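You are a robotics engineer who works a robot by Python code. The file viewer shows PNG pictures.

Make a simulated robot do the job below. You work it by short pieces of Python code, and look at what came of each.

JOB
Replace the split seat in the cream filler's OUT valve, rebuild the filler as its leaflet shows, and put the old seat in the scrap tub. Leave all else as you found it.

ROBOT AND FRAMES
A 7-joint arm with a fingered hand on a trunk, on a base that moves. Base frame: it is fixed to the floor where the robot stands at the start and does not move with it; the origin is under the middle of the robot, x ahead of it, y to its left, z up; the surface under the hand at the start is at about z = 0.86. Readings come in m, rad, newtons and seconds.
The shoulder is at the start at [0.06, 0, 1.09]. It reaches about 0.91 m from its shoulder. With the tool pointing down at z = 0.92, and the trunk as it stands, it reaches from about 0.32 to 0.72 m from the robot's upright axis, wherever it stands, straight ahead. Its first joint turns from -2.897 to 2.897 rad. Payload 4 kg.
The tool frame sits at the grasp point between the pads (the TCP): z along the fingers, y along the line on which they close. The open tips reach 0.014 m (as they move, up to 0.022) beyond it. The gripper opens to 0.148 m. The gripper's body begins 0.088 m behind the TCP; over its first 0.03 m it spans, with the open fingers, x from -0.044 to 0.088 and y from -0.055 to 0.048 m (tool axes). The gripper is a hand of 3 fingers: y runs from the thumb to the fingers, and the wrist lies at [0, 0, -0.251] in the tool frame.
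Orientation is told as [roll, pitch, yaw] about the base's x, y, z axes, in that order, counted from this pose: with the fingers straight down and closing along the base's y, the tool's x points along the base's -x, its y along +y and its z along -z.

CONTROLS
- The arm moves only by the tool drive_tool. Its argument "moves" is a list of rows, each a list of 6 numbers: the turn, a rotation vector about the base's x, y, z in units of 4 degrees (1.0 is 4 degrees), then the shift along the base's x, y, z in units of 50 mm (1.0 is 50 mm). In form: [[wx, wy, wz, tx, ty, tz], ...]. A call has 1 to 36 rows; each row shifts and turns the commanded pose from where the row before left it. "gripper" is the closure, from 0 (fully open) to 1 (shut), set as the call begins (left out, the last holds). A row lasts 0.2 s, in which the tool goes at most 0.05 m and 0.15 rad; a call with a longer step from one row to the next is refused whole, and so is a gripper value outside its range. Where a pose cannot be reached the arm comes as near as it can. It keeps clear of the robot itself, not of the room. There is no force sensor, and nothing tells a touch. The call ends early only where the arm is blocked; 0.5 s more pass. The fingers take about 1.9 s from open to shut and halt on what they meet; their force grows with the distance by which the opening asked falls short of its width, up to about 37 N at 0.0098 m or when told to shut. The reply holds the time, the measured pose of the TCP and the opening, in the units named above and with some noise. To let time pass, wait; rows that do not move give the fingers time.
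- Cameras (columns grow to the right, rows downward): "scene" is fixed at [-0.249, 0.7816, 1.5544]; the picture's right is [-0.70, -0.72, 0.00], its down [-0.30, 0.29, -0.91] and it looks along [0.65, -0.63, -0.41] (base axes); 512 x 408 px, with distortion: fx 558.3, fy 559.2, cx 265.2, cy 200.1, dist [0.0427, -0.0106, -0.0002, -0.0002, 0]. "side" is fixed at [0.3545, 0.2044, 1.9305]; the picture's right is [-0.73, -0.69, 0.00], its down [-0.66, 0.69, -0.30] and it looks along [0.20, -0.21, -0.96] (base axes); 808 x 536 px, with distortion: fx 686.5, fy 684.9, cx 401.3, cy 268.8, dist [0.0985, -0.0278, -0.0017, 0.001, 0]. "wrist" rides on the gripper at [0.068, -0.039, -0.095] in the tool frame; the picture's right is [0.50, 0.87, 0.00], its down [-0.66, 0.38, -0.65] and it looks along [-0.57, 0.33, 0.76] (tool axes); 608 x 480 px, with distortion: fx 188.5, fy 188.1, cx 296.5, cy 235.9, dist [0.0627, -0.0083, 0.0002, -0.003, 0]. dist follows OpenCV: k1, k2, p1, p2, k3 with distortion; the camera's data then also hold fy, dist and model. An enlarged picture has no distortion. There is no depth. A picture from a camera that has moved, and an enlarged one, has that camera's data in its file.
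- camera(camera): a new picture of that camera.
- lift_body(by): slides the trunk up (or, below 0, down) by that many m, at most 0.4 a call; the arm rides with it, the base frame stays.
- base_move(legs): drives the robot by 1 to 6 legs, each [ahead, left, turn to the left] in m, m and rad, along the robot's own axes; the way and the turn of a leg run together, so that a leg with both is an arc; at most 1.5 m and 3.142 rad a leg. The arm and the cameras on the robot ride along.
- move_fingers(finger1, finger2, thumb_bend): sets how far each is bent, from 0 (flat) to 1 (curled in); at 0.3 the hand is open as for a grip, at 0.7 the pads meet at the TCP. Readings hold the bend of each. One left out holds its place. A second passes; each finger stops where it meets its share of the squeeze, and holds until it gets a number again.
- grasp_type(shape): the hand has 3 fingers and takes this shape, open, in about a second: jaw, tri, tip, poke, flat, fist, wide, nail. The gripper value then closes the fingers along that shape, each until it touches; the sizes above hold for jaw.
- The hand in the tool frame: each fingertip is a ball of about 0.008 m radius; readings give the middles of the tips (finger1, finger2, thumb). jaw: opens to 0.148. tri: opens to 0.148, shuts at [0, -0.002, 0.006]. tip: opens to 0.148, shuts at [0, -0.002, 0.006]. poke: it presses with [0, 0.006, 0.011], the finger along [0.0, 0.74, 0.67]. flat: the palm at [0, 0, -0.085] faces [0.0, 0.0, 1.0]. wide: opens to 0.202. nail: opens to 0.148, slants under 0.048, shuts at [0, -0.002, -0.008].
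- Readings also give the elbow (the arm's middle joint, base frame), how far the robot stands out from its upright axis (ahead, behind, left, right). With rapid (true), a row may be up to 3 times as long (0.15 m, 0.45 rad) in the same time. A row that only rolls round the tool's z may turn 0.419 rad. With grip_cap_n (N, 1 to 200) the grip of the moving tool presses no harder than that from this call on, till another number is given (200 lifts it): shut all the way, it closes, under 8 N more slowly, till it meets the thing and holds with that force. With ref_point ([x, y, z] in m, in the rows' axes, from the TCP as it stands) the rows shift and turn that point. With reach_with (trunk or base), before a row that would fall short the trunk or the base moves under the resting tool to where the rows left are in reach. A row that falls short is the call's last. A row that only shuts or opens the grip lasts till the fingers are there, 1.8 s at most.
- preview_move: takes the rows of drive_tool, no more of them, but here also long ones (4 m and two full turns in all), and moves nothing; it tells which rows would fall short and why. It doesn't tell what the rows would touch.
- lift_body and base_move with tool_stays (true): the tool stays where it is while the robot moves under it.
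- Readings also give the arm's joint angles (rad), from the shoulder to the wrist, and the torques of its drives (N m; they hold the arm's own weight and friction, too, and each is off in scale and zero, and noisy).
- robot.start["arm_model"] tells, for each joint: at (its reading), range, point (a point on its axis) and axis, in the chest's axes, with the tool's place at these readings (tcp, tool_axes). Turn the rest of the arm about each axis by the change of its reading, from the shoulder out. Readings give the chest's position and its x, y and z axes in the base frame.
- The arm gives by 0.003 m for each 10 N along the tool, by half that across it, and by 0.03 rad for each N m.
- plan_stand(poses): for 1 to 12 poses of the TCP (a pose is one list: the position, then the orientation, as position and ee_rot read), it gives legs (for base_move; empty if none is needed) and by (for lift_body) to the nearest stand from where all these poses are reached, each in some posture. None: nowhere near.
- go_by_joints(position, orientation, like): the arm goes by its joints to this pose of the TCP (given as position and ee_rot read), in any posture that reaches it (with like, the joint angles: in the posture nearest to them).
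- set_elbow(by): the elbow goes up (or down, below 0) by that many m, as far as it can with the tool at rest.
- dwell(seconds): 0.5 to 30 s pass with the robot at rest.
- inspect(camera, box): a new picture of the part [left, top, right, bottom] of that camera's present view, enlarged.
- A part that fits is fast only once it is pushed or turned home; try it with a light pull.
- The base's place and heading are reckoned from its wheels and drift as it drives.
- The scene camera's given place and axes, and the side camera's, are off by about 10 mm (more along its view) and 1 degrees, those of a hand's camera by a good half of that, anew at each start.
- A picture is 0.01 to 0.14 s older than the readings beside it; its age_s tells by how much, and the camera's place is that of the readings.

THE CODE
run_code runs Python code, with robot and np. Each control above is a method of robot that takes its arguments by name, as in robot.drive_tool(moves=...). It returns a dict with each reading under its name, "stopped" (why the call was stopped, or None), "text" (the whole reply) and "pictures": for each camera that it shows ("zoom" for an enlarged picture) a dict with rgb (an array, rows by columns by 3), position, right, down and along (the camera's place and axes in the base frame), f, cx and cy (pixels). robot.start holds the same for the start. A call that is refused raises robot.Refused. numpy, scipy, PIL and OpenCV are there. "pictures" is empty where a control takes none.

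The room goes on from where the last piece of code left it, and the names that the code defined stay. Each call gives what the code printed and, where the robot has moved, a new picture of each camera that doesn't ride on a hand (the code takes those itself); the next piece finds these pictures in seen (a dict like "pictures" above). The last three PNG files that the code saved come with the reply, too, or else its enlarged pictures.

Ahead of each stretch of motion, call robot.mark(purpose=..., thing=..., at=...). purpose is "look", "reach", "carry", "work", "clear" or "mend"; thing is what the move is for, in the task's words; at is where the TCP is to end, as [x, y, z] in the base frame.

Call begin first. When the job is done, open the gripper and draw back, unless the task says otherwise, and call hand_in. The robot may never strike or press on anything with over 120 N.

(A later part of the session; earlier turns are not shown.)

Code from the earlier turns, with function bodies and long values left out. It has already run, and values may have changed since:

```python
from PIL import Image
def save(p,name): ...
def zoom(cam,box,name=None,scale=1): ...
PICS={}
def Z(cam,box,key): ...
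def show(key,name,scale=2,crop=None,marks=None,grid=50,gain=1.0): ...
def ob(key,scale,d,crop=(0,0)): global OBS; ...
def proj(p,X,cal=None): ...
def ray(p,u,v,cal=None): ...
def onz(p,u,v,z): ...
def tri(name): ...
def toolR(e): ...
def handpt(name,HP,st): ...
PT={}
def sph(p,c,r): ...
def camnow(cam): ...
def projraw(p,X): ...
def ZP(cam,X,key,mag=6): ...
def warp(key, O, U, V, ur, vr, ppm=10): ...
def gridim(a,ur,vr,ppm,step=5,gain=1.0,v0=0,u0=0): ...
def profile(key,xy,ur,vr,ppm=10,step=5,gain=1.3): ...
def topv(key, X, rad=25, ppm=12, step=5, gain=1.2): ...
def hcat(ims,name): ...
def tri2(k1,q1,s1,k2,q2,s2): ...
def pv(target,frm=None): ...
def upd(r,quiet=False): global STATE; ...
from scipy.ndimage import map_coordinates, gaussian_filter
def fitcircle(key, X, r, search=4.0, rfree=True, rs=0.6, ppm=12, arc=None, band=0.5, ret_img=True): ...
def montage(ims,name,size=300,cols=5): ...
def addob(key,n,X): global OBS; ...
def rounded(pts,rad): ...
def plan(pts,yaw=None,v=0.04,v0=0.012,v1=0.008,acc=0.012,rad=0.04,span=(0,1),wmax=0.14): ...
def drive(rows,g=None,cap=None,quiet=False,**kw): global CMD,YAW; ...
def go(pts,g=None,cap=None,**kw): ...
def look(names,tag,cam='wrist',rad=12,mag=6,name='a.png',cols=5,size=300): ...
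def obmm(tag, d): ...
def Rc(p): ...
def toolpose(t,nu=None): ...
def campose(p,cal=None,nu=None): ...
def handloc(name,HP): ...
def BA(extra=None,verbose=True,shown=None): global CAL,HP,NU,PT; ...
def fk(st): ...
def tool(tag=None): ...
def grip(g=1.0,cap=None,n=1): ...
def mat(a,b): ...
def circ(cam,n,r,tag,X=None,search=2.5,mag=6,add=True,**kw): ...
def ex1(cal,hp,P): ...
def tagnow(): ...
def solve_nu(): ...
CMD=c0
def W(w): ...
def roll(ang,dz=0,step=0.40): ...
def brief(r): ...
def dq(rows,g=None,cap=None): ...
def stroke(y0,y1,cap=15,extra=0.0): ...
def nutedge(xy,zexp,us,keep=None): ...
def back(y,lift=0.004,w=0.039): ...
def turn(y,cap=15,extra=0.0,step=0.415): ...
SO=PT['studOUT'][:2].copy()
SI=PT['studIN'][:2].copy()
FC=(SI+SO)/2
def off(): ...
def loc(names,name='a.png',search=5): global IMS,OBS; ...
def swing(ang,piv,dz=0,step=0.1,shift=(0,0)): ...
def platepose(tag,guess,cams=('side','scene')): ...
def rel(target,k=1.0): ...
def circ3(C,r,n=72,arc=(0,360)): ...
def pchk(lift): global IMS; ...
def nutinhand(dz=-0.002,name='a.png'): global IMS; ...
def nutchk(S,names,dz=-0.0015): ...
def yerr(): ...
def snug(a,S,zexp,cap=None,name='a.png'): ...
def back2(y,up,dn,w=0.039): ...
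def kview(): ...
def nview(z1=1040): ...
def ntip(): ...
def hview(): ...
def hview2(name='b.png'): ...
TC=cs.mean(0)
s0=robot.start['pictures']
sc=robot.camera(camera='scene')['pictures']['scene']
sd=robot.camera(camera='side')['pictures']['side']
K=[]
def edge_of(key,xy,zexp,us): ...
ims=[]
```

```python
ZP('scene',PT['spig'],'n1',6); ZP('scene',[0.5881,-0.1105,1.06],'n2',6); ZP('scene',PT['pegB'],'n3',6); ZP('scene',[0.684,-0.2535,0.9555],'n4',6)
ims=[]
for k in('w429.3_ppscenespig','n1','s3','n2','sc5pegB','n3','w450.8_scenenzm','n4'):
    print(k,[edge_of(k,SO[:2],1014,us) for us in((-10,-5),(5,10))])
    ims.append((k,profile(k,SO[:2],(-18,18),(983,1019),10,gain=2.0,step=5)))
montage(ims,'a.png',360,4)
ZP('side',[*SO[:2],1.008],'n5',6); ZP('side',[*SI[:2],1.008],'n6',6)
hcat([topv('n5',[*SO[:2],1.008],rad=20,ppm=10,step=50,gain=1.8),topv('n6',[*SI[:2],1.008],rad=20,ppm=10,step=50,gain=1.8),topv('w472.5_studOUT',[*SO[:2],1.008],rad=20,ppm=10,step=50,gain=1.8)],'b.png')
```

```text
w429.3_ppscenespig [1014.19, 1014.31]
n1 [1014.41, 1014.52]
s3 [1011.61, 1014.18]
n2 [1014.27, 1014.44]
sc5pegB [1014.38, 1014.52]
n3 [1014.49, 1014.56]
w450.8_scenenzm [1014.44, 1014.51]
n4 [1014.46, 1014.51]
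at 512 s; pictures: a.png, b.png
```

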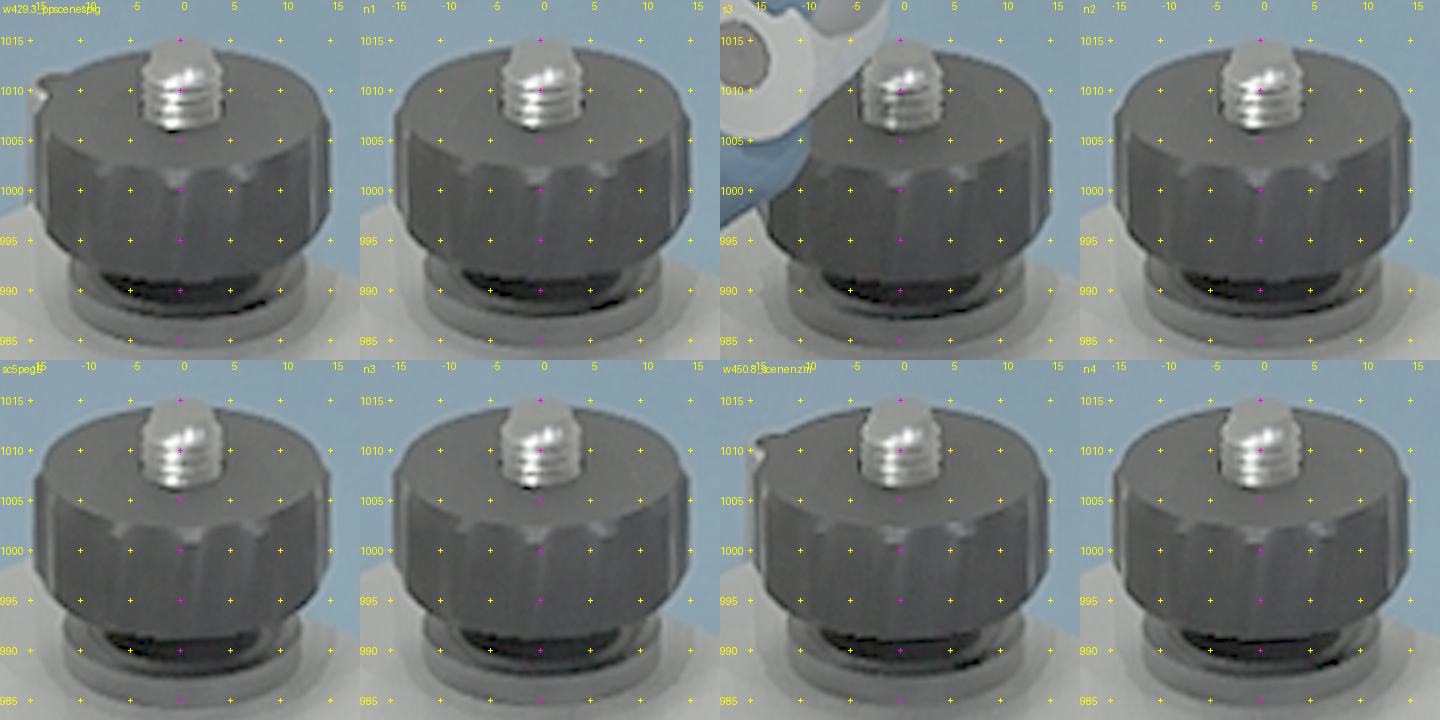

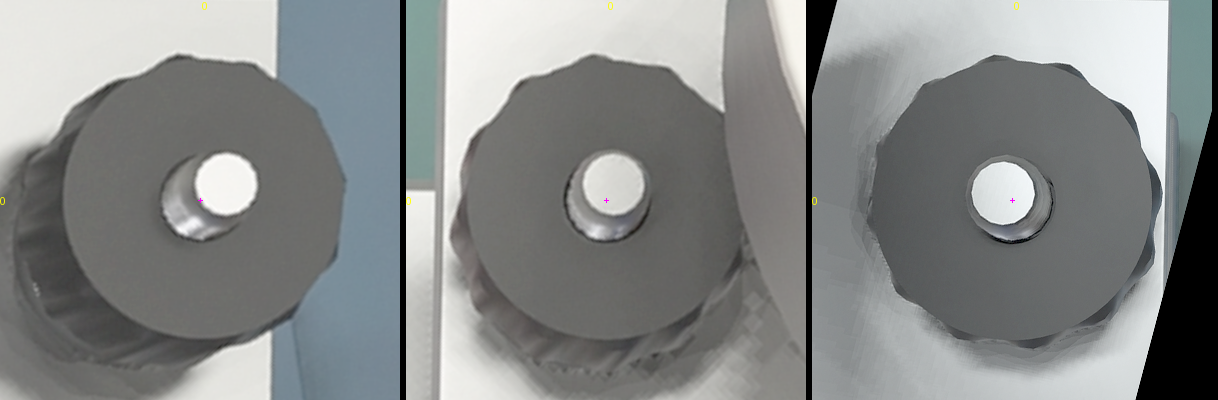

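Request:
hand_in()

```text
Handed in.
```

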